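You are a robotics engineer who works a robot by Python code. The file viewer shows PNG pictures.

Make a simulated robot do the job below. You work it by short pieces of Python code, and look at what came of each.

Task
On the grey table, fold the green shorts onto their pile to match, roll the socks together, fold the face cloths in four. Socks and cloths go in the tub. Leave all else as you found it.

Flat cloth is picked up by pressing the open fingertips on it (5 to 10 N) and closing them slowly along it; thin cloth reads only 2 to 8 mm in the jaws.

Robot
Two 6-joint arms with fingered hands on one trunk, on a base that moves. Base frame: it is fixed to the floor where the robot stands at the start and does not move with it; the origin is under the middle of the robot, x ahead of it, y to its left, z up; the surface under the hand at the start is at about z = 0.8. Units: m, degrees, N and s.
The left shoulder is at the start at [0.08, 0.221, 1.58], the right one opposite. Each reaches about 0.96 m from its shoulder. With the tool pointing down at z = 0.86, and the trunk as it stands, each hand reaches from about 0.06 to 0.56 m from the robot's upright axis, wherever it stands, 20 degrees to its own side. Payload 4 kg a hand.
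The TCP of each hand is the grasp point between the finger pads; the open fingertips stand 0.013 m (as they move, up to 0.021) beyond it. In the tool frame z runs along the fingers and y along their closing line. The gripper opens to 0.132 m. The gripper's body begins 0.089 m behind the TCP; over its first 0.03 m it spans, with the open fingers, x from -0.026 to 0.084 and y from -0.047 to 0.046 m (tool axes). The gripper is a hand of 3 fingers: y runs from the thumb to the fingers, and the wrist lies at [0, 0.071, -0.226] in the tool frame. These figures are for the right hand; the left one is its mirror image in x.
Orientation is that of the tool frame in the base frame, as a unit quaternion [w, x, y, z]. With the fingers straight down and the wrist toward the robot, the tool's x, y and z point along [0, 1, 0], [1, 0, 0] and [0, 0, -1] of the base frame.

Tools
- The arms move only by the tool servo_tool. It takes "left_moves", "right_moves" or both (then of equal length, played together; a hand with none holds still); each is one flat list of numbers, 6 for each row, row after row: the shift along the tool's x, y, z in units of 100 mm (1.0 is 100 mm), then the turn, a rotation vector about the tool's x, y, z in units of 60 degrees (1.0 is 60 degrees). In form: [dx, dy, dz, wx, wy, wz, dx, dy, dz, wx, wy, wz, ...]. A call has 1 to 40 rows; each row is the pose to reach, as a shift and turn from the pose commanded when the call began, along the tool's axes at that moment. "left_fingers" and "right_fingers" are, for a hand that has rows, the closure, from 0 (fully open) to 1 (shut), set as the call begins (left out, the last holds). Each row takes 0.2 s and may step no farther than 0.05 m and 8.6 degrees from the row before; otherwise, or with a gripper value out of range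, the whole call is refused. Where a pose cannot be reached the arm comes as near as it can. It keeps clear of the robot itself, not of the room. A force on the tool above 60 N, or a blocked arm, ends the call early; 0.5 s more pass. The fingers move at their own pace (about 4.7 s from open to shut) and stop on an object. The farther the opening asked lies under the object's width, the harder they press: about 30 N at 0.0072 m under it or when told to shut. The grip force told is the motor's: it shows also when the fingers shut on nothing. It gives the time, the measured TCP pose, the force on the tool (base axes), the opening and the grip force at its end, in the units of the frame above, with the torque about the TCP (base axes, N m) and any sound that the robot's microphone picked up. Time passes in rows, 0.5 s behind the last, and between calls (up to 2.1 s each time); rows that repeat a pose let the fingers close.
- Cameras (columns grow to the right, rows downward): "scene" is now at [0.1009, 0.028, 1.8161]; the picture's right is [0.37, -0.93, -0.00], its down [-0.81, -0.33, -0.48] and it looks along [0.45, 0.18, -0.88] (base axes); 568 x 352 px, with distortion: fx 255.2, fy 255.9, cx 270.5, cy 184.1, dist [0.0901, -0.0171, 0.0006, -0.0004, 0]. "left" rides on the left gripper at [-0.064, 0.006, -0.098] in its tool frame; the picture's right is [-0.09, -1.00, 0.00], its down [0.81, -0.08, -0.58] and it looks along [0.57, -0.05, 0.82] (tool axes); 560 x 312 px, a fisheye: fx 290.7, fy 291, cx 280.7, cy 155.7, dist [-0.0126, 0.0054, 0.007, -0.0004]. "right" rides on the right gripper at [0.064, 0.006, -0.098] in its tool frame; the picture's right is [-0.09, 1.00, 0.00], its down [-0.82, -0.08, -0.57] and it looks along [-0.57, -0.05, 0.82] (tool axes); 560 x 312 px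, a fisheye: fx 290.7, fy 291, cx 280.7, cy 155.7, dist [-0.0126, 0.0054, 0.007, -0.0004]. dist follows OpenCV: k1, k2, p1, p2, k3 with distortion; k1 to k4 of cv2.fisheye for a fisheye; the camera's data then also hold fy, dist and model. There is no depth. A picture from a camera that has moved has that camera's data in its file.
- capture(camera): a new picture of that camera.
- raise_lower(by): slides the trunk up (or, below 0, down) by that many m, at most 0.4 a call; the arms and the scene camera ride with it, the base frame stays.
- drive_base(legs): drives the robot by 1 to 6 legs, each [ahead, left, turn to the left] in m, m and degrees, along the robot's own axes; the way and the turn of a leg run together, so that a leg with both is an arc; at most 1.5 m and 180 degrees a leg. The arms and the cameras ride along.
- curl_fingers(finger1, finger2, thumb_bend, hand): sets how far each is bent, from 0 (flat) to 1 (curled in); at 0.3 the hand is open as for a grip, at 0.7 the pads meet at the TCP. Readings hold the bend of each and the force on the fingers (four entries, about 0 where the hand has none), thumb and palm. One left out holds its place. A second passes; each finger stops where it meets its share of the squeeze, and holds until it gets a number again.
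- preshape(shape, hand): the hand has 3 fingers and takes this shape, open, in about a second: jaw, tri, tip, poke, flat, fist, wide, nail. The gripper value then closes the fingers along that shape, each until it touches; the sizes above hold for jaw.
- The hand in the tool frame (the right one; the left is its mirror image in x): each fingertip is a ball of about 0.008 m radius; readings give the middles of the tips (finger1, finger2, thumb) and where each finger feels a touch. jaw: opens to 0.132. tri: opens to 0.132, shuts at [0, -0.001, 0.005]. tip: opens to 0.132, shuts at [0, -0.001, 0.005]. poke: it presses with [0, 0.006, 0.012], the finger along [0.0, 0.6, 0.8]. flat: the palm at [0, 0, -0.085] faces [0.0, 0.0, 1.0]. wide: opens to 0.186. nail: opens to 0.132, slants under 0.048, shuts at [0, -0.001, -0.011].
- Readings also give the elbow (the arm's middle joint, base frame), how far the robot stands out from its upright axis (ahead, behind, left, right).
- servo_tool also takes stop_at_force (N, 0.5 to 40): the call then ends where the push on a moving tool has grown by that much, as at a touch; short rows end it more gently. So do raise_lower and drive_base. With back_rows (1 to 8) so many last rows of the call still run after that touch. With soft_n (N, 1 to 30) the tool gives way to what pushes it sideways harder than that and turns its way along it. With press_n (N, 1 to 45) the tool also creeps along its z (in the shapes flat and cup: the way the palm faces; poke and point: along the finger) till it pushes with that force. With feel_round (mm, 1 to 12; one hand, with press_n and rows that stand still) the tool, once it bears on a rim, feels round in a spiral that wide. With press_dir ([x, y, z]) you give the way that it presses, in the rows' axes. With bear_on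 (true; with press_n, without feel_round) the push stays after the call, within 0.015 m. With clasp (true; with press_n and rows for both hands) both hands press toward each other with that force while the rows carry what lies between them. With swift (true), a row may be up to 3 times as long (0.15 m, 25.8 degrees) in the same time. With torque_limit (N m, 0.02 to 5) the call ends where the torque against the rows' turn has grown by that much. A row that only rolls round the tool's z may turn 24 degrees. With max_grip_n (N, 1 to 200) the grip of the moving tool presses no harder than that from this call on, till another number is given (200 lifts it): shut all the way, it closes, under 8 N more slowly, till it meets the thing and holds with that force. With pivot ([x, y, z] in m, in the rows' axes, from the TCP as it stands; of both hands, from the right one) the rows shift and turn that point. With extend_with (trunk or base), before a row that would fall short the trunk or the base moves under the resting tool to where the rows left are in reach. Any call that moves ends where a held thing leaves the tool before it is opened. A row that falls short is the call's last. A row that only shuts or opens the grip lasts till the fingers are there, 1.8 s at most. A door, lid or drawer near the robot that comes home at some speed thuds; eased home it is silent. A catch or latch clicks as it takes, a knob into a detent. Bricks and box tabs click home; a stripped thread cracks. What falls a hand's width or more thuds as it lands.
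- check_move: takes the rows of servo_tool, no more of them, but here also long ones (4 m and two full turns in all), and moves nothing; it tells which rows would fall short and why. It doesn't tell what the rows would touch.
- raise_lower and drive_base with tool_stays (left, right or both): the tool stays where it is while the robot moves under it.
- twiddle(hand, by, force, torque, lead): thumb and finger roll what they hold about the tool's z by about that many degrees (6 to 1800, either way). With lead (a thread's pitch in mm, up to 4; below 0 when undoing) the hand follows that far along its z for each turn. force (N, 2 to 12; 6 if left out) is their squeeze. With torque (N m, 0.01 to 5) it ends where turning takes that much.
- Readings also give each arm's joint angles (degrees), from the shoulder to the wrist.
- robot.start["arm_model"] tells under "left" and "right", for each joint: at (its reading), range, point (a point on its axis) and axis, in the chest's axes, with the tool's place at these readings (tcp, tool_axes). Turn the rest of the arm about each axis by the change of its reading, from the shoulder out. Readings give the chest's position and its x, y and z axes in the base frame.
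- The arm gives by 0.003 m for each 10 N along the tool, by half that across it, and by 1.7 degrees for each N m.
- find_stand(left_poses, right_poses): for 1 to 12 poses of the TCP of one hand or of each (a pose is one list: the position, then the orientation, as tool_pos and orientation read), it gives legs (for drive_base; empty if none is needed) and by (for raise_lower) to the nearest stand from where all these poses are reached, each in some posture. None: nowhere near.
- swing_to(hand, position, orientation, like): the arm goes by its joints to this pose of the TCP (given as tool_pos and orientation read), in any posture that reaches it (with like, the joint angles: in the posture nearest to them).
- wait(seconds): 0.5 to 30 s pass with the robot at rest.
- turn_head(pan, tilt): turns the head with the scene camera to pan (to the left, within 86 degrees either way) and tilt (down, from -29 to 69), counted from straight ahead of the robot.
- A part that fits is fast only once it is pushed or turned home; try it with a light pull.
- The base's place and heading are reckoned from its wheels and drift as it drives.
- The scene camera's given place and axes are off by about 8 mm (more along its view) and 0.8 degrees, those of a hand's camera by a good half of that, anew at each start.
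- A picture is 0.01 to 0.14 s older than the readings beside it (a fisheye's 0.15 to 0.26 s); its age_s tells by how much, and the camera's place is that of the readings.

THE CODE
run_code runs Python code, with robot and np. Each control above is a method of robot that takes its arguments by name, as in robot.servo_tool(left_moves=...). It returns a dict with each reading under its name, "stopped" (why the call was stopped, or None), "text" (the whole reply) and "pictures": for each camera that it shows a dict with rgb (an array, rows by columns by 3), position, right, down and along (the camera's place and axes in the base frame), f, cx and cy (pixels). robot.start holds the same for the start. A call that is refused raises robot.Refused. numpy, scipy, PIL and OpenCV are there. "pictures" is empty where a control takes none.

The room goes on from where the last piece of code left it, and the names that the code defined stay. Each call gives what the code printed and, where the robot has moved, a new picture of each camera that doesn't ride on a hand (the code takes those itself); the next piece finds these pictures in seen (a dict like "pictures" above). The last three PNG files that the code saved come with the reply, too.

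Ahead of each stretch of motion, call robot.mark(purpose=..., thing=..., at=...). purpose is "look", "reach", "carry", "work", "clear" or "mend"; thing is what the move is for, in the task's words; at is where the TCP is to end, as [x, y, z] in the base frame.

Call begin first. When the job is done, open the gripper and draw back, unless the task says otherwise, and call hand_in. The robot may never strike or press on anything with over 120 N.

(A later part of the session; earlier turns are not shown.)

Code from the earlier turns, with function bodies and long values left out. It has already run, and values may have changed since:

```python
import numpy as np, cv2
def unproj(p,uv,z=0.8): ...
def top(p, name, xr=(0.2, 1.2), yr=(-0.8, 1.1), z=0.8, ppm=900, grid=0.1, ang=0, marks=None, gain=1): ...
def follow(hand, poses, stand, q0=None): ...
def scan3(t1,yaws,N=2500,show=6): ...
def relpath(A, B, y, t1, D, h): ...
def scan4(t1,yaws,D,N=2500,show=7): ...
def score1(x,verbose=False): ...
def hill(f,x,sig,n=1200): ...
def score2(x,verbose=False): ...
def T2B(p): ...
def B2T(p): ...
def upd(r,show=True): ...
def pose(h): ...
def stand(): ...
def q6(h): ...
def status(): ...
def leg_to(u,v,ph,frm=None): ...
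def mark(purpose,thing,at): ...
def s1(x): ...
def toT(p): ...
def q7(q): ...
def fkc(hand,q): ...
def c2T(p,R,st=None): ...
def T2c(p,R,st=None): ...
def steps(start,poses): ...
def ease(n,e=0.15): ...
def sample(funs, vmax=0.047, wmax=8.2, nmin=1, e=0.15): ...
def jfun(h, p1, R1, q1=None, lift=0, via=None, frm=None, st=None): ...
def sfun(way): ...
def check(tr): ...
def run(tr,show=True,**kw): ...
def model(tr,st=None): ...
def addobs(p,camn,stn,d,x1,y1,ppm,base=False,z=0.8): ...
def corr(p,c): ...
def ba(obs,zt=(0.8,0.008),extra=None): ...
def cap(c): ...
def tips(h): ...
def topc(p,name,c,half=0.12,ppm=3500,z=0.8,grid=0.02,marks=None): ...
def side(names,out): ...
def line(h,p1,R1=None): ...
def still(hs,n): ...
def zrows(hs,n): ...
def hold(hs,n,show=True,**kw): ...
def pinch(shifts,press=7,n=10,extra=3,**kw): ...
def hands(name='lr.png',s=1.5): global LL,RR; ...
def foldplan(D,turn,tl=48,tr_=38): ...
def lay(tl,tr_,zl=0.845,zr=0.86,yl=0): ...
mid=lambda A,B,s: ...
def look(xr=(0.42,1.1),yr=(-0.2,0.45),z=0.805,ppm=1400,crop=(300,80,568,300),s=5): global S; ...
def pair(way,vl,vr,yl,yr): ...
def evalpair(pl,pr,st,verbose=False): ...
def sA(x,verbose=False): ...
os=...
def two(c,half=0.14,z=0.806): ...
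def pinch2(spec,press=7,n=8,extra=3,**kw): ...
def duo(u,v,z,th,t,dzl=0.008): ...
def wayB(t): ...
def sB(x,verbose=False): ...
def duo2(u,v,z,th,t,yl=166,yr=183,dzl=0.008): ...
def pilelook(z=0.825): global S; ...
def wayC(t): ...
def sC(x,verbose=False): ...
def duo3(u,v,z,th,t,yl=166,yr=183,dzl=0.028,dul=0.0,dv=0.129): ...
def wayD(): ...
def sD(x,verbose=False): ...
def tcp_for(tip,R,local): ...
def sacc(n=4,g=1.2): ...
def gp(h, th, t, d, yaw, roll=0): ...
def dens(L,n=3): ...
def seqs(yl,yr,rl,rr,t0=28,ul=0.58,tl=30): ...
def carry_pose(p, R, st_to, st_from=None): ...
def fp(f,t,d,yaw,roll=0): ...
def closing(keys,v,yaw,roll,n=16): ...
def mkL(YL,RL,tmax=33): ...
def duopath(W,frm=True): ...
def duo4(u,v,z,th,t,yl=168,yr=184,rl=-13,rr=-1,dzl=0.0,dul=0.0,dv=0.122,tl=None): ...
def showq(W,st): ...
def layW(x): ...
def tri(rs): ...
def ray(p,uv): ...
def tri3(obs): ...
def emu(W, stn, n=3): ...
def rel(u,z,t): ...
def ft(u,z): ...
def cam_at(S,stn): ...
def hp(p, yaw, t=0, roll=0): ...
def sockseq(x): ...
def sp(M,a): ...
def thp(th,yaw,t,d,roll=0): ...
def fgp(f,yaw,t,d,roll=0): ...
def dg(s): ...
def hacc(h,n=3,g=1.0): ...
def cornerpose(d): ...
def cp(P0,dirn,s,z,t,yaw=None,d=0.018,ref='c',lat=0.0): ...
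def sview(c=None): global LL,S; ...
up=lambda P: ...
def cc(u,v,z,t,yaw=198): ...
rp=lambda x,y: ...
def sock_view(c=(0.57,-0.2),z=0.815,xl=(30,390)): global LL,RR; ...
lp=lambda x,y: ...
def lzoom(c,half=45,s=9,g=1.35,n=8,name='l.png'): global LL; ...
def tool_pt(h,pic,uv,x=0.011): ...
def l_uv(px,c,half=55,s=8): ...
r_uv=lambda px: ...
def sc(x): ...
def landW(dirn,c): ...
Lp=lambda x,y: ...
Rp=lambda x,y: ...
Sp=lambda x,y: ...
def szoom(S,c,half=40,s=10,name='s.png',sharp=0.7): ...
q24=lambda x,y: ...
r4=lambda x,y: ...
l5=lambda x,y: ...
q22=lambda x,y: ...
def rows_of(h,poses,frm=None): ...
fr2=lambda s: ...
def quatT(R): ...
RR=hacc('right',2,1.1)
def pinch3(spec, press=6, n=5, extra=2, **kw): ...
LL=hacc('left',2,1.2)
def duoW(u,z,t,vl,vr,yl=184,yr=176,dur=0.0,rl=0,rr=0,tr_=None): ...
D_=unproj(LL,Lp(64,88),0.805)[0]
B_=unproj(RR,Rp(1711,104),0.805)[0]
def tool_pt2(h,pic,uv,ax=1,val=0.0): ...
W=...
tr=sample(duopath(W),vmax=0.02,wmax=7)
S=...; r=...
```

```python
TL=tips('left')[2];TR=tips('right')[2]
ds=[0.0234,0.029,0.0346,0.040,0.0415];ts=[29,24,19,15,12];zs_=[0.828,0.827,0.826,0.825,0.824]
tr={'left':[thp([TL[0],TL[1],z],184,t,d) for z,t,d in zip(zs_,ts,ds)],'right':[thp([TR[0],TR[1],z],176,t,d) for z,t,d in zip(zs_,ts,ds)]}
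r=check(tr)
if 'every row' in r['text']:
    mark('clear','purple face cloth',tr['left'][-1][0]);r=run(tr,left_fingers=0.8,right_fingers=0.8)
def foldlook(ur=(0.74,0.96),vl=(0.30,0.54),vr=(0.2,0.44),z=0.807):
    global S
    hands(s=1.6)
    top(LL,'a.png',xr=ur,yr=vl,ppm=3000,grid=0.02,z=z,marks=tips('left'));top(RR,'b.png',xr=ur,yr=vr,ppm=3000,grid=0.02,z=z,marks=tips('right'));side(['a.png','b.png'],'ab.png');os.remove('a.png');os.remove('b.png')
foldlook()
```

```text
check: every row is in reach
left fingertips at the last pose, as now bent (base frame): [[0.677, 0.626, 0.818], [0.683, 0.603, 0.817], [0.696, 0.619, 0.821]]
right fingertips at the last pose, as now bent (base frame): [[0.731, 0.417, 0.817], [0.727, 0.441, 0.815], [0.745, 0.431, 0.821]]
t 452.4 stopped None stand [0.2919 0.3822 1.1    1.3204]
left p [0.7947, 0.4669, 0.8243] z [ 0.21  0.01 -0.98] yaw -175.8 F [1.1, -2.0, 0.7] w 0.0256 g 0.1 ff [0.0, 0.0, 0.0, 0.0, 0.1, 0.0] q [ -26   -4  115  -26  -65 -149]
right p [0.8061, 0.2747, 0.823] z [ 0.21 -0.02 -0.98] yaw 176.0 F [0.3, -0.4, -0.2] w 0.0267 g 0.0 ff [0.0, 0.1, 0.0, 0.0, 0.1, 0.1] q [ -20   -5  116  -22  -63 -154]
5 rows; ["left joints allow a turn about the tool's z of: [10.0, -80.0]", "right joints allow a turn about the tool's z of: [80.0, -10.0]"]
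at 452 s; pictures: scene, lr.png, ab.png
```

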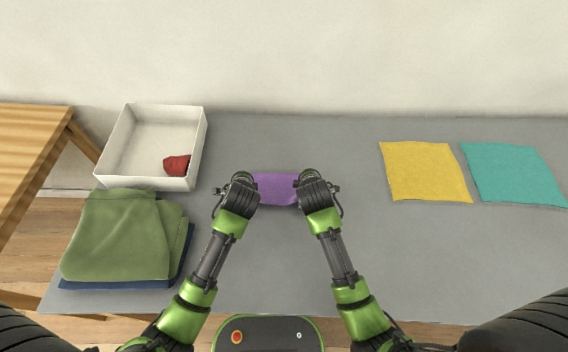

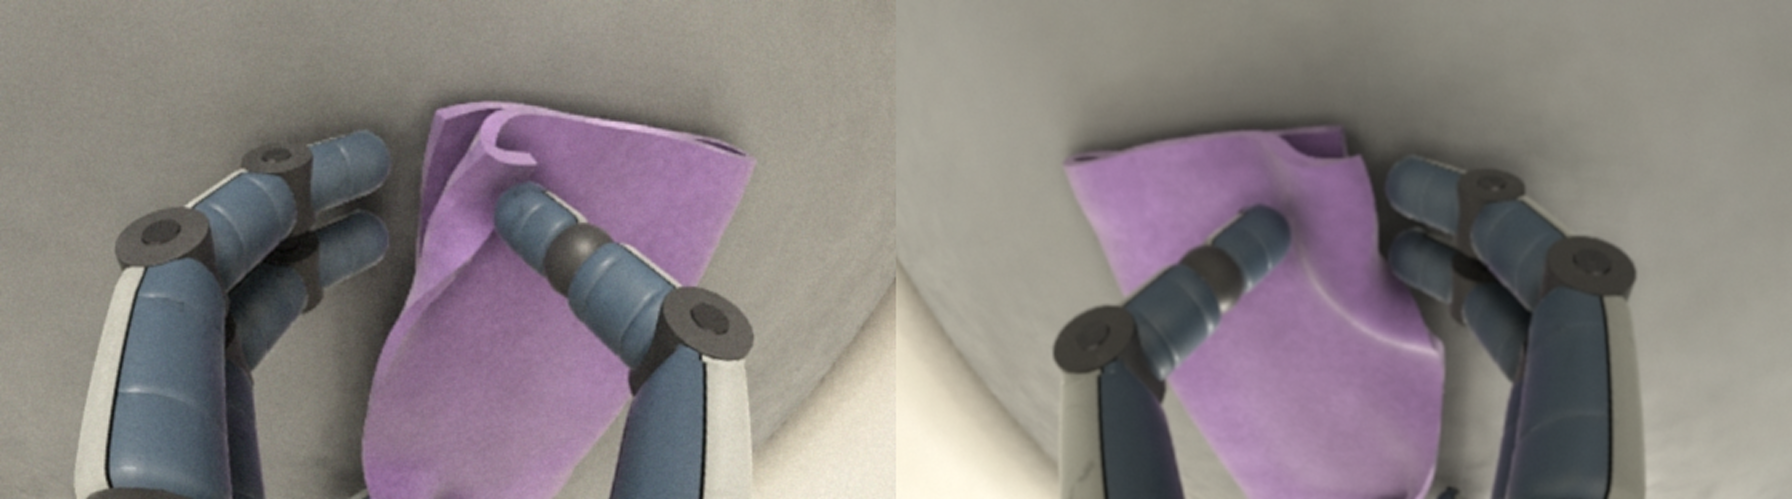

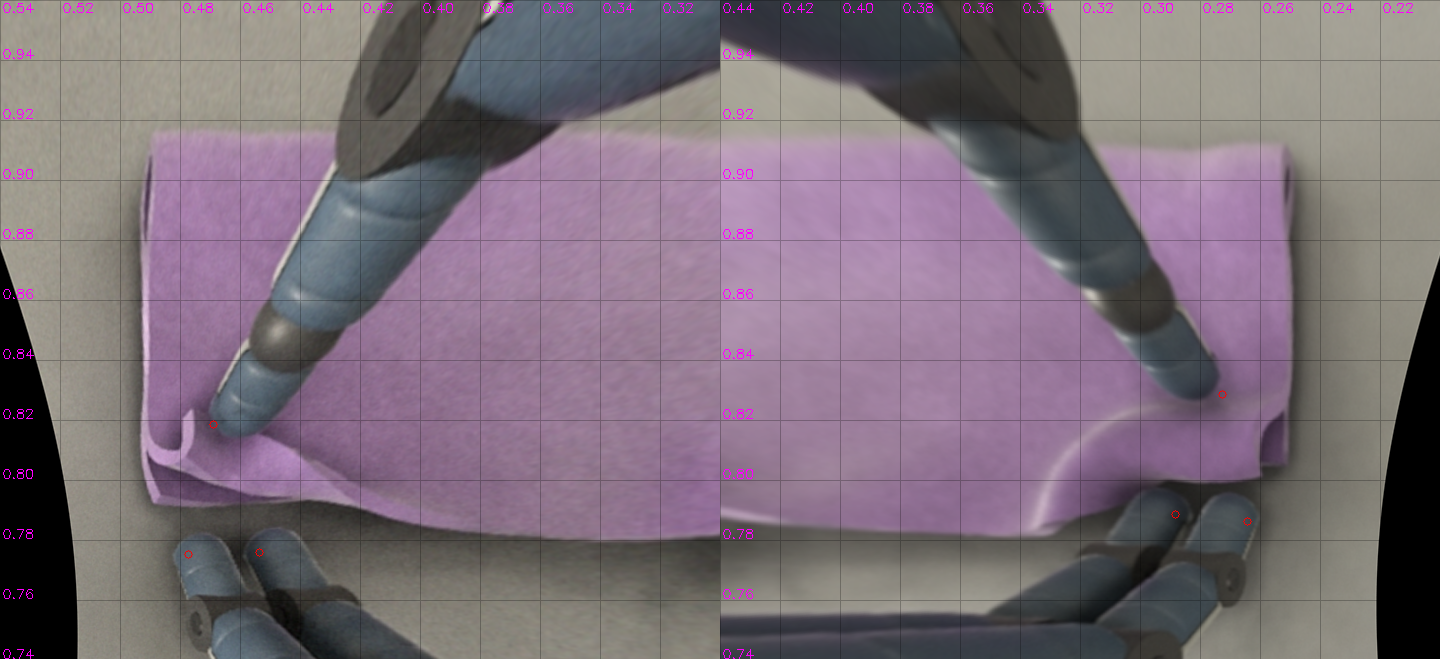

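```python
TL=tips('left')[2];TR=tips('right')[2]
ds=[0.036,0.0304,0.0248,0.0192,0.0178,0.0178];ts=[16,21,27,33,35,35]
tr={'left':[thp([TL[0],TL[1],z],184,t,d) for z,t,d in zip([0.829,0.831,0.832,0.832,0.832,0.832],ts,ds)],'right':[thp([TR[0]-0.003,TR[1],z],176,t,d) for z,t,d in zip([0.826,0.827,0.828,0.828,0.828,0.828],ts,ds)]}
r=check(tr)
if 'every row' in r['text']:
    mark('mend','purple face cloth',tr['left'][-1][0]);r=run(tr,left_fingers=1.0,right_fingers=1.0,max_grip_n=8)
    hands(s=1.6)
```

```text
check: every row is in reach
left fingertips at the last pose, as now bent (base frame): [[0.682, 0.628, 0.814], [0.689, 0.605, 0.813], [0.719, 0.626, 0.84]]
right fingertips at the last pose, as now bent (base frame): [[0.732, 0.417, 0.81], [0.73, 0.441, 0.809], [0.765, 0.433, 0.836]]
t 454.3 stopped None stand [0.2919 0.3822 1.1    1.3204]
left p [0.8084, 0.4679, 0.8297] z [ 0.57  0.04 -0.82] yaw -175.8 F [0.7, -2.4, 1.4] w 0.0 g 8.1 ff [0.0, 0.0, 0.0, 0.0, 0.0, 0.1] q [ -32  -13  114  -54  -43 -125]
right p [0.8152, 0.2737, 0.8266] z [ 0.57 -0.05 -0.82] yaw 176.0 F [-0.2, -1.4, -0.9] w 0.0 g 8.1 ff [0.0, 0.0, 0.1, 0.0, 0.1, 0.0] q [ -25  -15  115  -51  -39 -128]
6 rows; ["left joints allow a turn about the tool's z of: [20.0, -110.0]", "right joints allow a turn about the tool's z of: [120.0, -20.0]"]
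at 454 s; pictures: scene, lr.png
```

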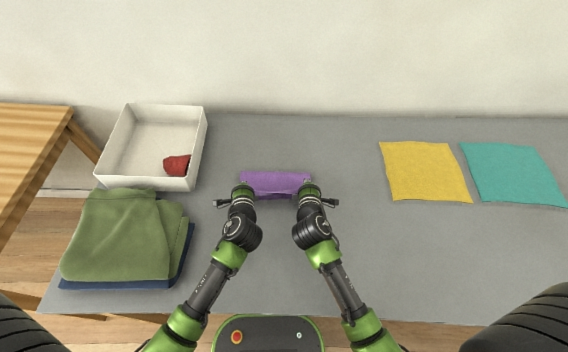

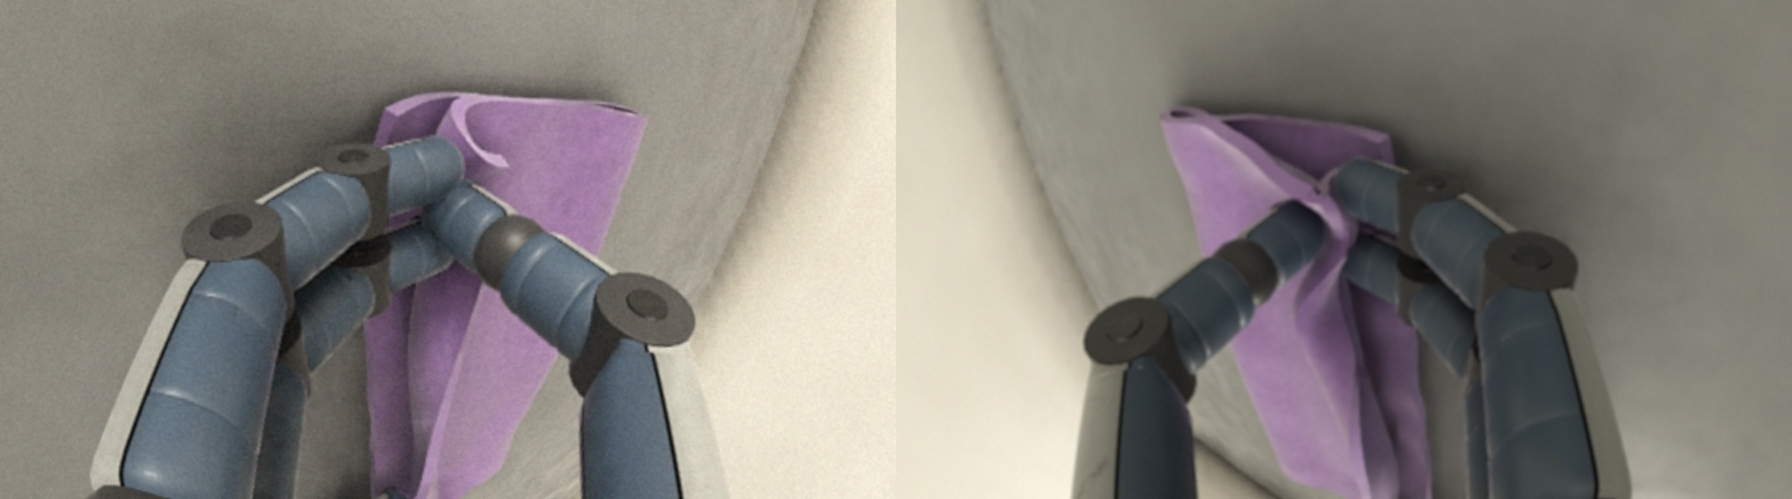

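```python
TL=tips('left')[2];PR0=pose('right')[0]
ds=[min(0.066,0.0166+0.0056*(k+1)) for k in range(10)]
thu=[0.820,0.823,0.828,0.835,0.842,0.848,0.851,0.852,0.852,0.851];thz=[0.837,0.843,0.848,0.849,0.846,0.840,0.833,0.827,0.823,0.821];ts=[32,28,23,18,13,9,6,4,3,2]
Lr=[thp([u,0.470,z],184,t,d) for u,z,t,d in zip(thu,thz,ts,ds)]
fr=sfun([pose('right'),hp(PR0+[0.014,0,0.022],176,33),hp(PR0+[0.03,0,0.036],176,30),hp(PR0+[0.024,0,0.018],176,32),hp(PR0+[0.014,0,0.001],176,33)])
Rr_=[fr(s) for s in np.linspace(0.1,1,10)]
tr={'left':Lr,'right':Rr_};r=check(tr)
if 'every row' in r['text']:
    mark('mend','purple face cloth',Rr_[-1][0]);r=run(tr,left_fingers=0.62)
    foldlook()
```

```text
check: every row is in reach
left fingertips at the last pose, as now bent (base frame): [[0.703, 0.633, 0.819], [0.71, 0.61, 0.819], [0.712, 0.623, 0.82]]
right fingertips at the last pose, as now bent (base frame): [[0.758, 0.421, 0.818], [0.755, 0.445, 0.819], [0.77, 0.435, 0.829]]
t 456.9 stopped None stand [0.2919 0.3822 1.1    1.3204]
left p [0.8183, 0.4678, 0.8235] z [ 0.04  0.01 -1.  ] yaw -176.3 F [1.2, -0.6, 0.2] w 0.0505 g 0.2 ff [0.0, 0.0, 0.0, 0.1, 0.0, 0.0] q [ -22    5  108  -18  -74 -156]
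right p [0.8296, 0.2733, 0.8275] z [ 0.55 -0.03 -0.84] yaw 176.0 F [0.0, -0.9, -0.6] w 0.0 g 8.2 ff [0.0, 0.1, 0.0, 0.1, 0.1, 0.0] q [ -23  -13  114  -44  -39 -134]
10 rows; ["left joints allow a turn about the tool's z of: [10.0, -80.0]", "right joints allow a turn about the tool's z of: [120.0, -20.0]"]
at 457 s; pictures: scene, lr.png, ab.png
```

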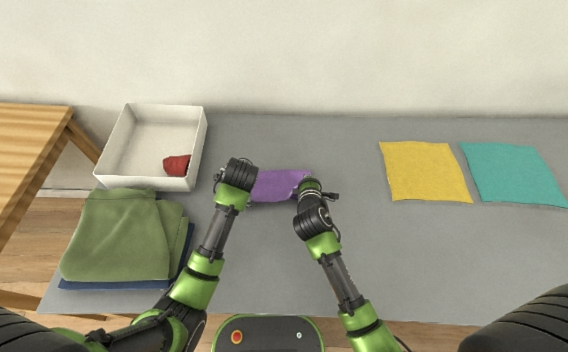

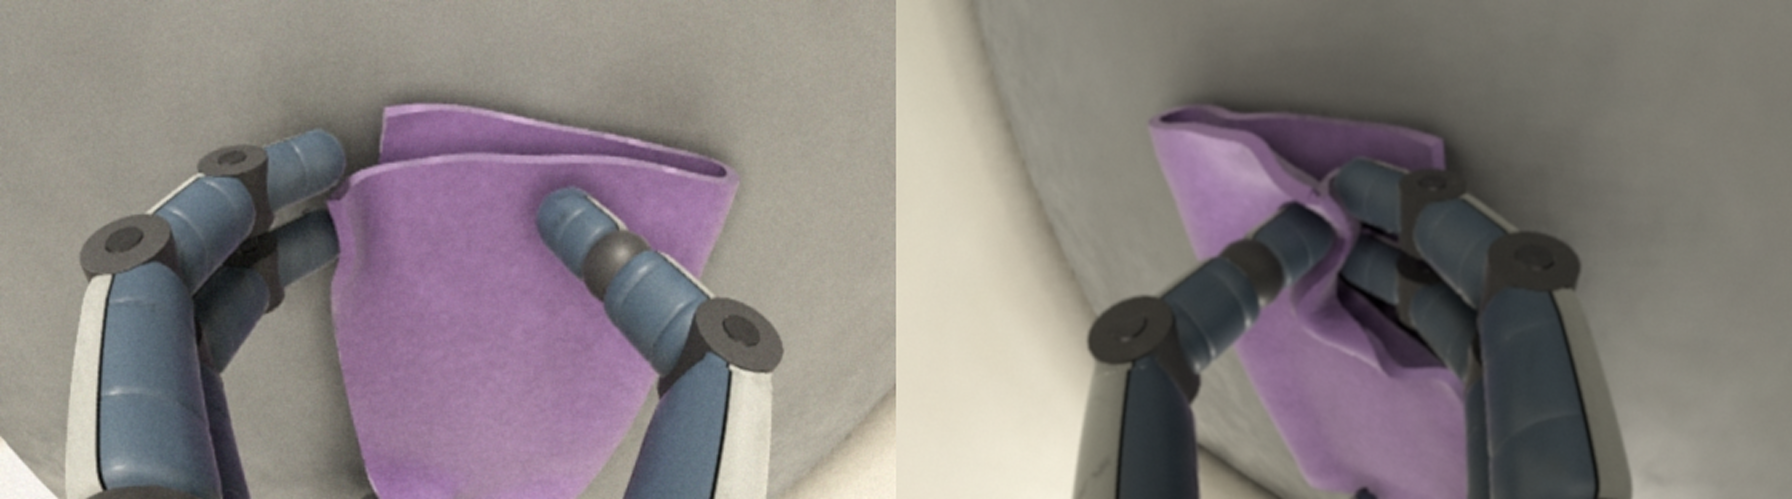

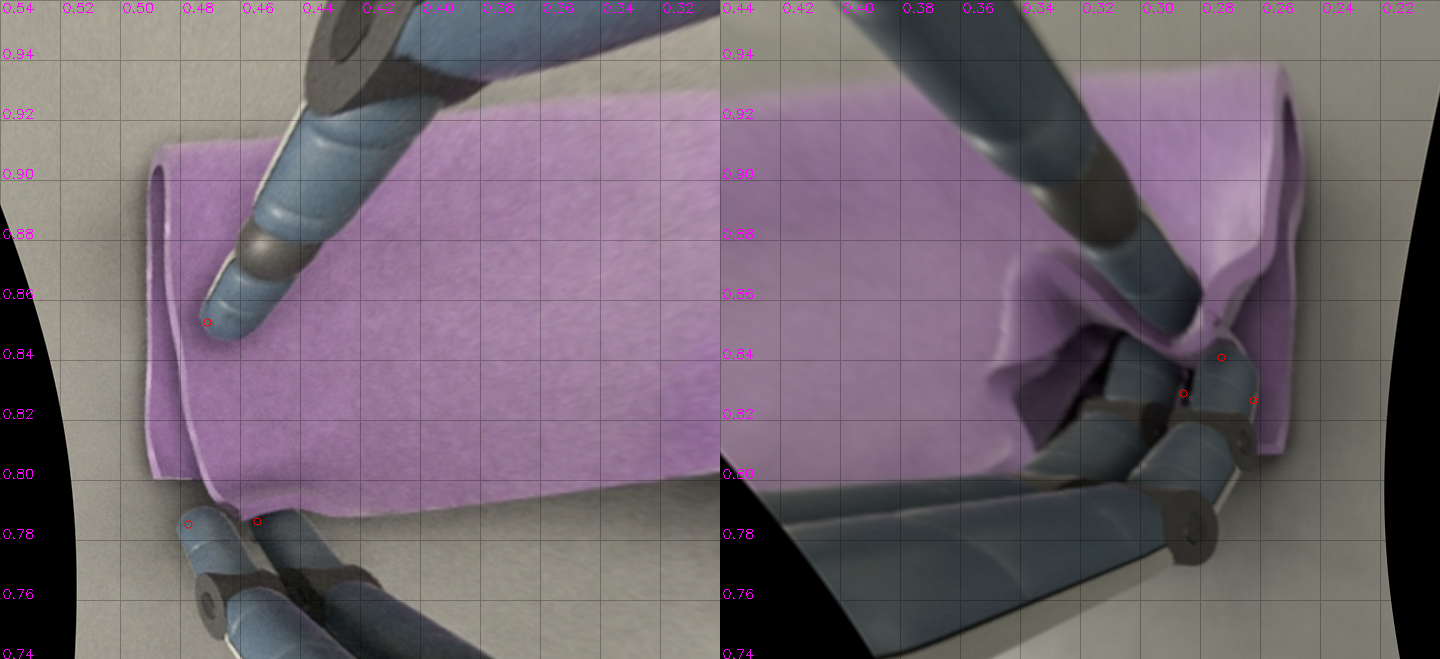

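```python
TR=tips('right')[2];pl0=pose('left')[0]
ds=[0.0234,0.029,0.0346,0.040,0.0456,0.05];ts=[29,24,19,15,12,10];zs_=[0.829,0.829,0.829,0.829,0.831,0.836]
Rr_=[thp([TR[0]-0.001*k,TR[1],z],176,t,d) for k,(z,t,d) in enumerate(zip(zs_,ts,ds))]
Lr=[hp(pl0+[-0.004*(k+1),0,0.0005*(k+1)**1.7],184,2+k) for k in range(6)]
VR=hp((0.835,0.17,0.90),172,8);VL=hp((0.83,0.44,0.89),215,3)
t2=sample({'left':sfun([Lr[-1],hp((0.80,0.462,0.865),194,6),VL]),'right':sfun([Rr_[-1],hp((0.805,0.25,0.87),175,10),VR])},vmax=0.035,wmax=8)
tr={'left':Lr+t2['left'],'right':Rr_+t2['right']};model(tr);r=check(tr)
if 'every row' in r['text']:
    mark('clear','purple face cloth',VL[0]);r=run(tr,right_fingers=0.72,left_fingers=0.72)
    foldlook(ur=(0.76,0.96),vl=(0.22,0.46),vr=(0.22,0.52));S=sacc(3,1.1);top(S,'s.png',xr=(0.74,0.98),yr=(0.2,0.54),ppm=3000,grid=0.02,z=0.807)
```

```text
left 11 margin 15.6 (array([ -29.,   -1.,  105.,  -38.,  -96., -156.]), array([ -22.,   16.,  115.,  -17.,  -71., -130.])) zmin 0.824
right 11 margin 1.7 (array([ -22.,  -10.,  114.,  -38.,  -78., -170.]), array([  -2.,    4.,  123.,   -9.,  -44., -140.])) zmin 0.827
armdist 0.066
check: every row is in reach
left fingertips at the last pose, as now bent (base frame): [[0.694, 0.581, 0.884], [0.712, 0.565, 0.884], [0.749, 0.622, 0.889]]
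right fingertips at the last pose, as now bent (base frame): [[0.779, 0.321, 0.893], [0.779, 0.345, 0.893], [0.796, 0.334, 0.898]]
t 458.1 stopped stopped in row 4 (left hand): the held thing left the tool; the commanded pose is now the measured one stand [0.2919 0.3822 1.1    1.3204]
left p [0.8031, 0.4678, 0.8285] z [ 0.08  0.01 -1.  ] yaw -176.0 F [0.7, -1.1, 0.6] w 0.036 g 0.0 ff [0.0, 0.1, 0.1, 0.0, 0.0, 0.1] q [ -24    1  112  -20  -73 -154]
right p [0.8187, 0.2737, 0.8274] z [ 0.27 -0.03 -0.96] yaw 175.8 F [0.3, -0.9, 0.1] w 0.0372 g 0.1 ff [0.0, 0.0, 0.0, 0.0, 0.1, 0.1] q [ -20   -5  116  -24  -60 -153]
11 rows; ["left joints allow a turn about the tool's z of: [10.0, -70.0]", "right joints allow a turn about the tool's z of: [90.0, -10.0]", 'stopped in row 4 (left hand): the held thing left the tool; the commanded pose is now the measured one']
at 458 s; pictures: scene, lr.png, ab.png, s.png
```

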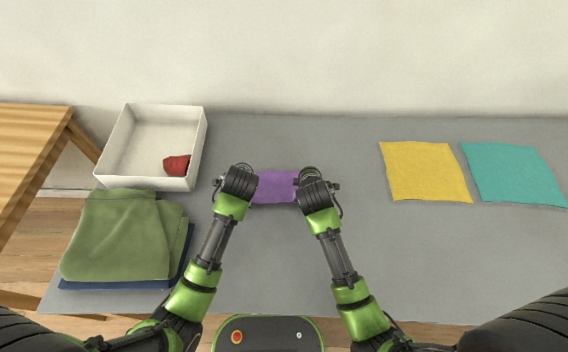

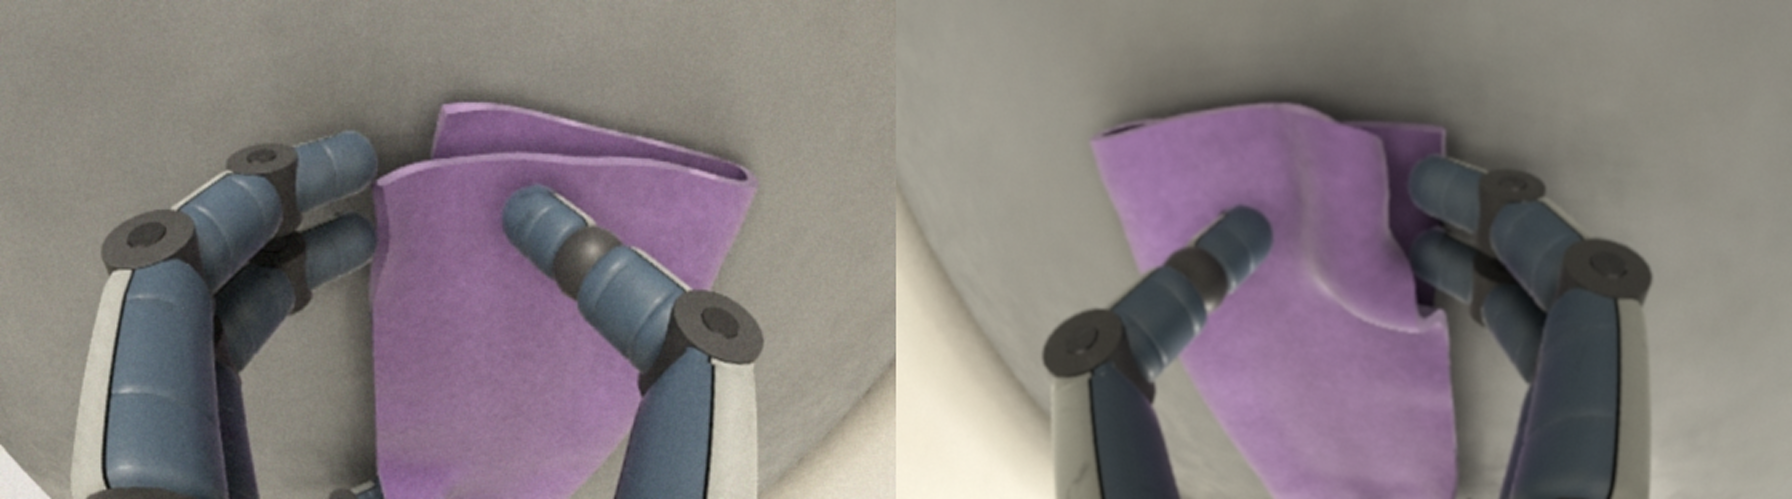

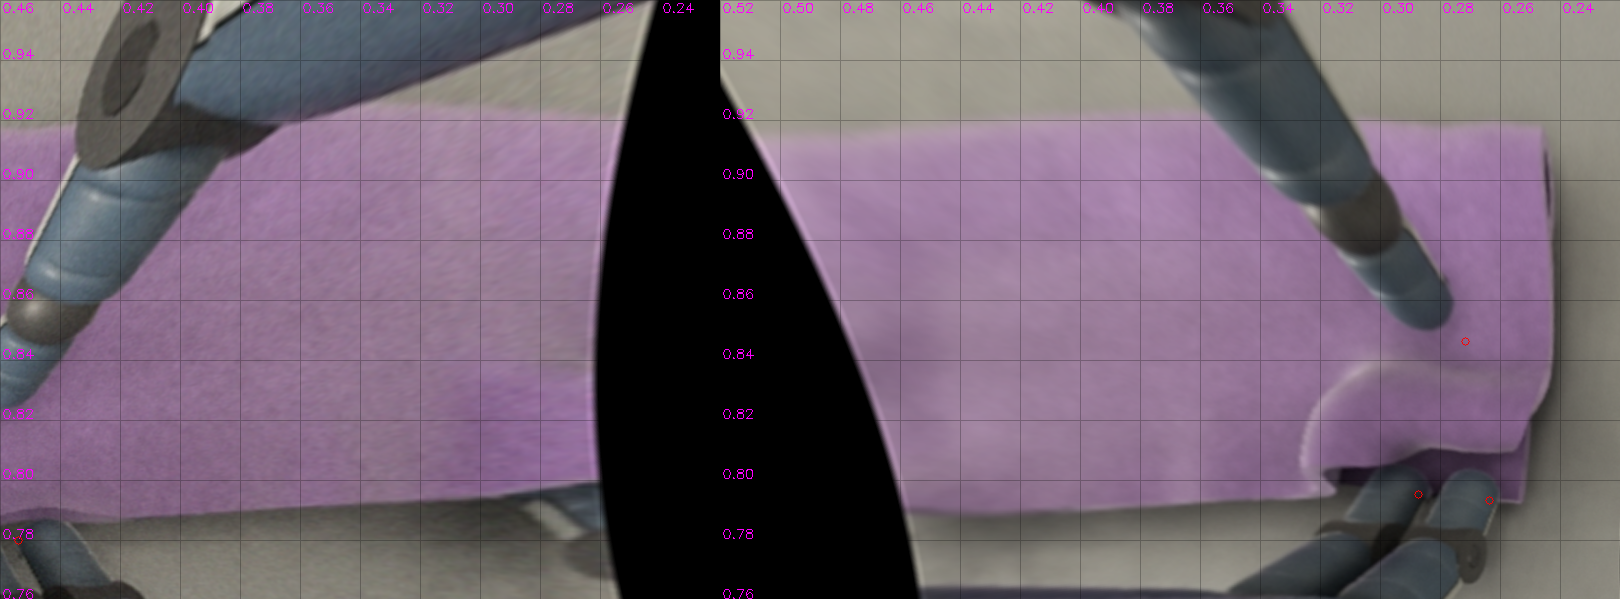

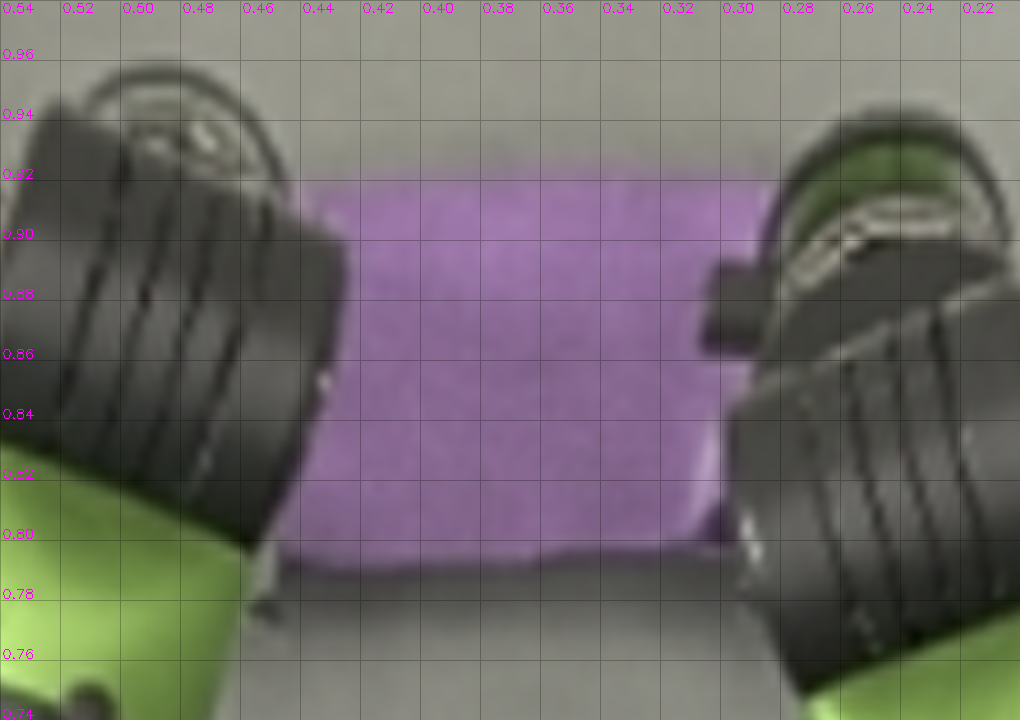

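```python
d=0.053
fr=sfun([pose('right'),thp((0.826,0.277,0.836),176,10,d),thp((0.812,0.278,0.822),176,5,d),thp((0.808,0.277,0.8155),176,3,d)])
pl0=pose('left')[0]
fl=sfun([pose('left'),hp(pl0+[-0.006,0,0.02],186,4),hp(pl0+[0.01,0.0,0.045],200,2)])
tr=sample({'left':fl,'right':fr},vmax=0.012,wmax=8,nmin=5)
VR=hp((0.845,0.10,0.885),165,5,8);VL=hp((0.855,0.372,0.865),270,0)
t2=sample({'left':sfun([tr['left'][-1],hp((0.84,0.435,0.88),235,0),VL]),'right':sfun([tr['right'][-1],hp((0.787,0.265,0.85),175,4),hp((0.81,0.17,0.88),170,5,5),VR])},vmax=0.04,wmax=8.2)
tr={h:tr[h]+t2[h] for h in tr};model(tr);r=check(tr)
if 'every row' in r['text']:
    mark('reach','purple face cloth',(0.855,0.372,0.82));r=run(tr)
    hands(s=1.6);S=sacc(3,1.1);top(S,'s.png',xr=(0.74,0.98),yr=(0.2,0.54),ppm=3000,grid=0.02,z=0.807)
    top(LL,'a.png',xr=(0.76,0.96),yr=(0.22,0.52),ppm=2600,grid=0.02,z=0.807,marks=tips('left'));top(RR,'b.png',xr=(0.76,0.96),yr=(0.22,0.52),ppm=2600,grid=0.02,z=0.807);side(['a.png','b.png'],'ab.png');os.remove('a.png');os.remove('b.png')
```

```text
left 16 margin -7.8 (array([ -33.,    2.,   73.,  -44., -123., -155.]), array([-23.,  34., 114., -19., -74., -76.])) zmin 0.832
right 16 margin -0.1 (array([ -20.,   -4.,  115.,  -23.,  -78., -172.]), array([  11.,    6.,  123.,    3.,  -63., -153.])) zmin 0.818
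armdist 0.043
check: left hand would fall short: row 14, 15, 16 (row 14: joint 5 at its end (1 is at the shoulder); short by 0.01 m and 5.0 degrees; no clear posture reaches the last pose from here; it does with the base -0.071 m ahead and -0.071 to the left; it does with the tool turned by [-17.0, -25.0, 0.0] degrees about the base axes; with extend_with the robot looks for a place from which the rows are in reach)
left fingertips at the last pose, as now bent (base frame): [[0.757, 0.507, 0.86], [0.781, 0.512, 0.86], [0.758, 0.561, 0.861]]
right fingertips at the last pose, as now bent (base frame): [[0.781, 0.257, 0.876], [0.782, 0.28, 0.879], [0.836, 0.265, 0.883]]
at 458 s; pictures: scene
```

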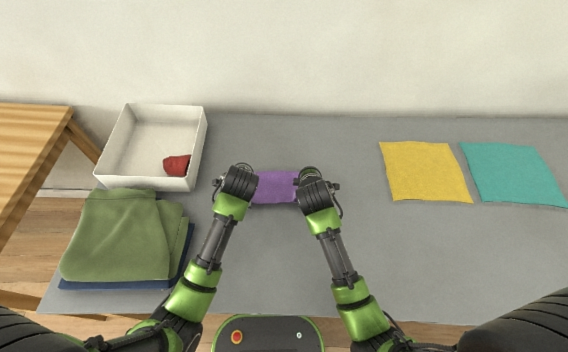

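```python
st=stand()
for cz in(1.32,1.37,1.42,1.47):
    row=[]
    for yaw,roll in((270,0),(260,0),(250,0),(270,-8),(270,8),(262,-6)):
        m,Q,C=follow('left',[hp((0.855,0.372,0.816),yaw,0,roll),hp((0.855,0.372,0.86),yaw,0,roll)],np.r_[st[:3],cz],np.array([-30,30,70,-44,-110,-76]))
        row.append((yaw,roll,None if Q is None else Q[:,4].round().tolist()))
    m,Q,C=follow('left',[hp((1.09,0.82,0.95),205,30),hp((1.09,0.82,0.92),205,30),hp((0.99,0.82,0.83),205,30),hp((0.99,0.82,0.83),205,10)],np.r_[st[:3],cz],np.array([10,30,70,-10,-50,-150]))
    print(cz,row,'tub',round(m,1),None if Q is None else Q.round().astype(int).tolist())
```

```text
1.32 [(270, 0, [-117.0, -122.0]), (260, 0, [-112.0, -117.0]), (250, 0, [-107.0, -112.0]), (270, -8, [-114.0, -119.0]), (270, 8, [-119.0, -124.0]), (262, -6, [-111.0, -116.0])] tub 0.8 [[13, 36, 73, -16, -40, -164], [13, 35, 69, -18, -36, -162], [16, 17, 82, -15, -30, -164], [17, 29, 73, -7, -52, -171]]
1.37 [(270, 0, [-110.0, -116.0]), (260, 0, [-106.0, -111.0]), (250, 0, [-101.0, -106.0]), (270, -8, [-108.0, -114.0]), (270, 8, [-111.0, -118.0]), (262, -6, [-105.0, -110.0])] tub 2.2 [[13, 35, 66, -19, -33, -160], [13, 34, 62, -22, -28, -157], [16, 17, 73, -20, -22, -158], [17, 28, 65, -8, -44, -170]]
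1.42 [(270, 0, [-102.0, -109.0]), (260, 0, [-98.0, -105.0]), (250, 0, [-94.0, -100.0]), (270, -8, [-101.0, -107.0]), (270, 8, [-99.0, -110.0]), (262, -6, [-98.0, -104.0])] tub 4.4 [[13, 34, 58, -25, -25, -154], [13, 35, 52, -31, -20, -147], [16, 19, 63, -33, -14, -145], [17, 30, 54, -10, -35, -168]]
1.47 [(270, 0, [-88.0, -101.0]), (260, 0, [-88.0, -97.0]), (250, 0, [-85.0, -93.0]), (270, -8, [-92.0, -100.0]), (270, 8, None), (262, -6, [-89.0, -97.0])] tub -0.1 [[13, 36, 47, -38, -17, -139], [13, 39, 36, -61, -12, -116], [16, 23, 48, -84, -8, -93], [17, 34, 38, -14, -23, -163]]
at 458 s; pictures: none, as the robot has not moved
```

```python
d=0.053
fr=sfun([pose('right'),thp((0.826,0.277,0.835),176,10,d),thp((0.812,0.278,0.822),176,5,d),thp((0.808,0.277,0.8155),176,3,d)])
pl0=pose('left')[0]
tr=sample({'left':line('left',pl0+[-0.008,0,0.006]),'right':fr},vmax=0.012,wmax=8,nmin=5);r=check(tr)
if 'every row' in r['text']:
    mark('work','purple face cloth',tr['right'][-1][0]);r=run(tr)
    mark('reach','purple face cloth',(0.855,0.372,0.82));r=upd(robot.raise_lower(by=0.08),False)
    VR=hp((0.845,0.10,0.885),162,5,6);VL=hp((0.855,0.372,0.855),271,0)
    tr=sample({'left':sfun([pose('left'),hp((0.835,0.425,0.895),228,1),VL]),'right':sfun([pose('right'),hp((0.815,0.16,0.895),167,4,4),VR])},vmax=0.04,wmax=8.2);model(tr);r=check(tr)
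    if 'every row' in r['text']:
        r=run(tr)
    hands(s=1.6);S=sacc(3,1.1);top(S,'s.png',xr=(0.74,0.98),yr=(0.2,0.54),ppm=3000,grid=0.02,z=0.807)
    top(LL,'a.png',xr=(0.76,0.96),yr=(0.22,0.52),ppm=2600,grid=0.02,z=0.807,marks=tips('left'));top(RR,'b.png',xr=(0.76,0.96),yr=(0.22,0.52),ppm=2600,grid=0.02,z=0.807);side(['a.png','b.png'],'ab.png');os.remove('a.png');os.remove('b.png')
```

```text
check: every row is in reach
left fingertips at the last pose, as now bent (base frame): [[0.658, 0.621, 0.828], [0.664, 0.598, 0.828], [0.712, 0.624, 0.833]]
right fingertips at the last pose, as now bent (base frame): [[0.685, 0.413, 0.811], [0.682, 0.437, 0.811], [0.738, 0.432, 0.815]]
t 459.8 stopped None stand [0.292  0.3822 1.1    1.3205]
left p [0.7946, 0.4679, 0.8348] z [ 0.08  0.01 -1.  ] yaw -176.0 F [1.0, -1.2, 0.5] w 0.0365 g 0.0 ff [0.0, 0.0, 0.0, 0.0, 0.1, 0.0] q [ -24    1  114  -20  -74 -154]
right p [0.7819, 0.2791, 0.8201] z [ 0.06 -0.   -1.  ] yaw 176.2 F [1.0, 0.4, 3.0] w 0.0377 g 0.0 ff [0.0, 0.0, 0.1, 0.0, 0.0, 0.0] q [ -19   -4  116  -17  -73 -157]
5 rows; ["left joints allow a turn about the tool's z of: [10.0, -70.0]", "right joints allow a turn about the tool's z of: [70.0, -10.0]"]
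left 12 margin 3.1 (array([ -33.,    2.,   59.,  -42., -112., -150.]), array([-24.,  33., 112., -22., -76., -65.])) zmin 0.855
right 12 margin 3.6 (array([ -17.,   -4.,  107.,  -16.,  -72., -168.]), array([   9.,    2.,  116.,   -3.,  -64., -158.])) zmin 0.885
armdist 0.073
check: every row is in reach
left fingertips at the last pose, as now bent (base frame): [[0.758, 0.507, 0.851], [0.782, 0.512, 0.851], [0.758, 0.562, 0.852]]
right fingertips at the last pose, as now bent (base frame): [[0.781, 0.258, 0.877], [0.784, 0.282, 0.88], [0.836, 0.263, 0.884]]
t 464.2 stopped None stand [0.2919 0.3822 1.1    1.4   ]
left p [0.856, 0.3716, 0.8558] z [ 0.    0.01 -1.  ] yaw -88.8 F [1.2, -1.1, 1.2] w 0.0367 g 0.1 ff [0.0, 0.0, 0.0, 0.0, 0.0, 0.0] q [ -33   32   60  -36 -113  -65]
right p [0.8452, 0.0992, 0.8856] z [ 0.11  0.07 -0.99] yaw 161.8 F [-0.2, -0.4, 0.4] w 0.0367 g 0.1 ff [0.0, 0.0, 0.1, 0.1, 0.0, 0.1] q [  10    1  108   -2  -64 -169]
12 rows; ["left joints allow a turn about the tool's z of: [110.0, 0.0]", "right joints allow a turn about the tool's z of: [100.0, 0.0]"]
at 464 s; pictures: scene, lr.png, s.png, ab.png
```

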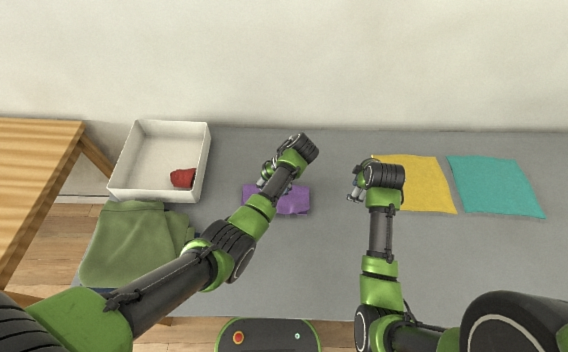

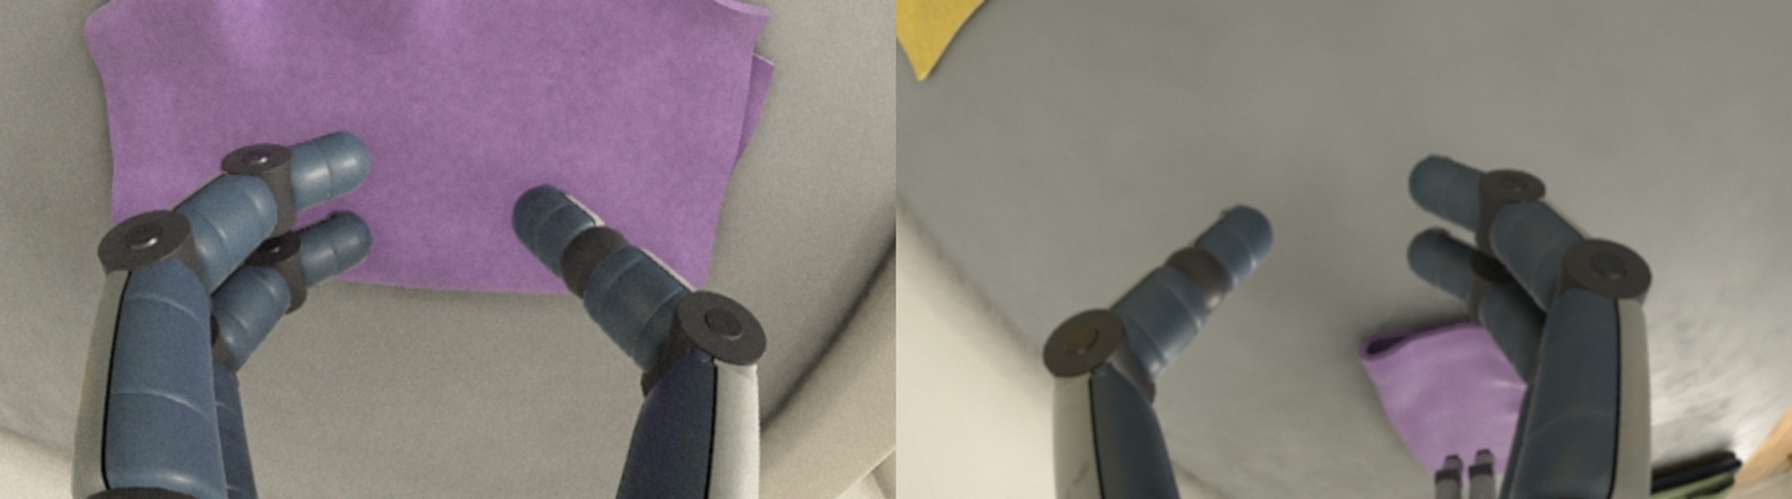

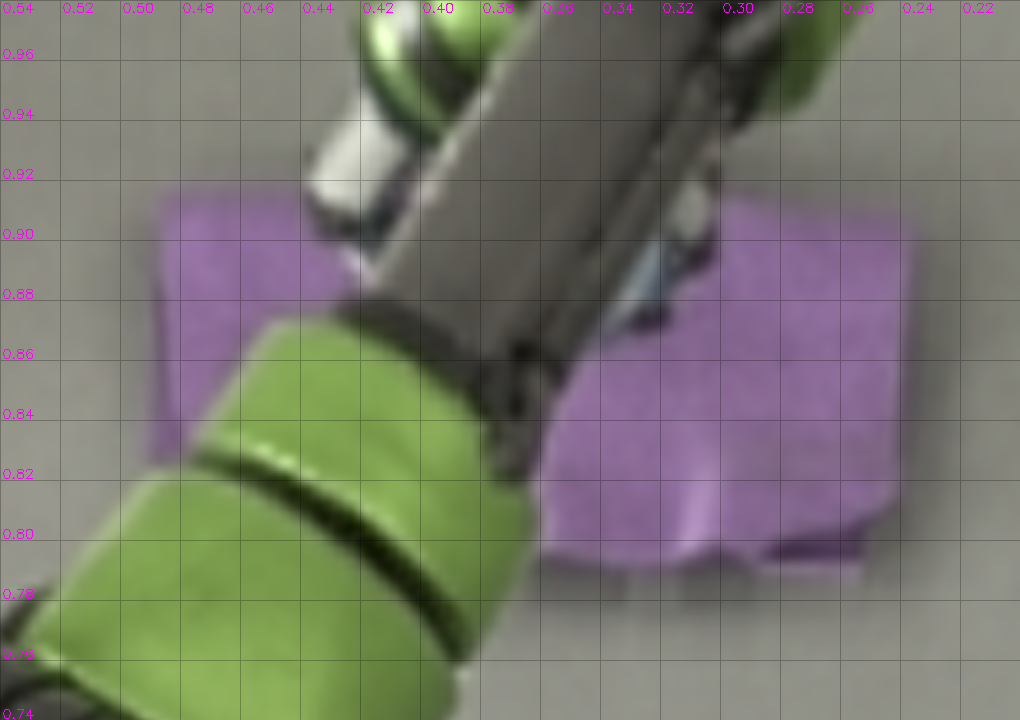

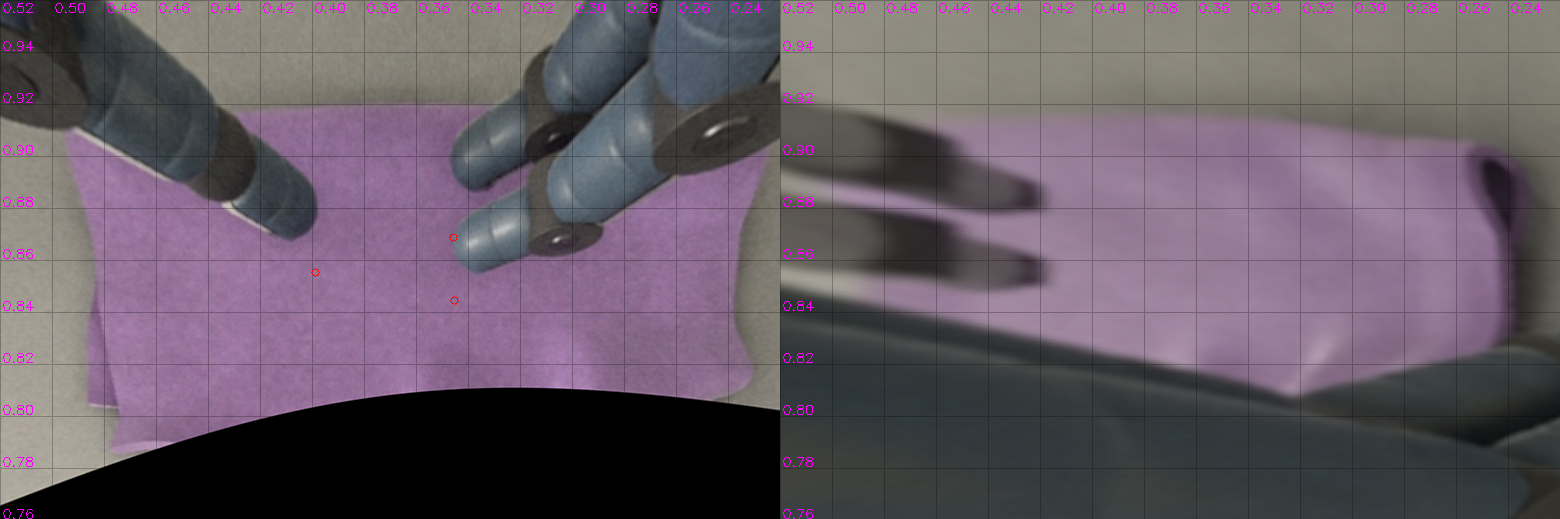

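```python
GM=hp((0.850,0.365,0.8158),270,0)
tr=sample({'left':sfun([pose('left'),hp((0.851,0.366,0.83),270,0),GM])},vmax=0.016,nmin=3);r=check(tr)
if 'every row' in r['text']:
    r=run(tr);print(tips('left').round(4))
    if r['left_ft_force'][2]>2.5:
        r=pinch3({'left':(0.0,0.0008)},press=7,n=7,extra=1,max_grip_n=14);print(tips('left').round(4))
    hands(s=1.6)
```

```text
check: every row is in reach
left fingertips at the last pose, as now bent (base frame): [[0.753, 0.5, 0.811], [0.777, 0.504, 0.811], [0.754, 0.554, 0.812]]
t 465.4 stopped None stand [0.2919 0.3823 1.1    1.4001]
left p [0.85, 0.365, 0.8182] z [ 0.  0. -1.] yaw -90.1 F [0.7, 0.2, 7.9] w 0.0372 g 0.1 ff [0.0, 0.0, 0.0, 0.0, 0.1, 0.1] q [ -34   33   53  -34 -107  -61]
right p [0.8444, 0.0996, 0.886] z [ 0.12  0.07 -0.99] yaw 161.8 F [-0.3, -0.5, 0.2] w 0.0367 g 0.0 ff [0.0, 0.0, 0.1, 0.0, 0.0, 0.0] q [  10    1  108   -2  -64 -169]
3 rows; ["left joints allow a turn about the tool's z of: [110.0, -30.0]"]
[[0.8379 0.3389 0.813 ]
 [0.8622 0.3409 0.8131]
 [0.8498 0.3923 0.8152]]
t 468.9 stopped None stand [0.2919 0.3822 1.1    1.4   ]
left p [0.8505, 0.3643, 0.8181] z [-0. -0. -1.] yaw -90.1 F [0.7, -2.0, 7.2] w 0.0081 g 14.1 ff [0.0, 0.1, 0.0, 0.0, 0.0, 0.0] q [ -34   33   53  -34 -107  -61]
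right p [0.8448, 0.0993, 0.8859] z [ 0.12  0.07 -0.99] yaw 161.8 F [-0.3, -0.6, 0.2] w 0.0367 g 0.0 ff [0.0, 0.1, 0.1, 0.1, 0.0, 0.0] q [  10    1  108   -2  -64 -169]
[[0.8375 0.3569 0.8128]
 [0.8627 0.3553 0.815 ]
 [0.8495 0.3768 0.8153]]
at 469 s; pictures: scene, lr.png
```

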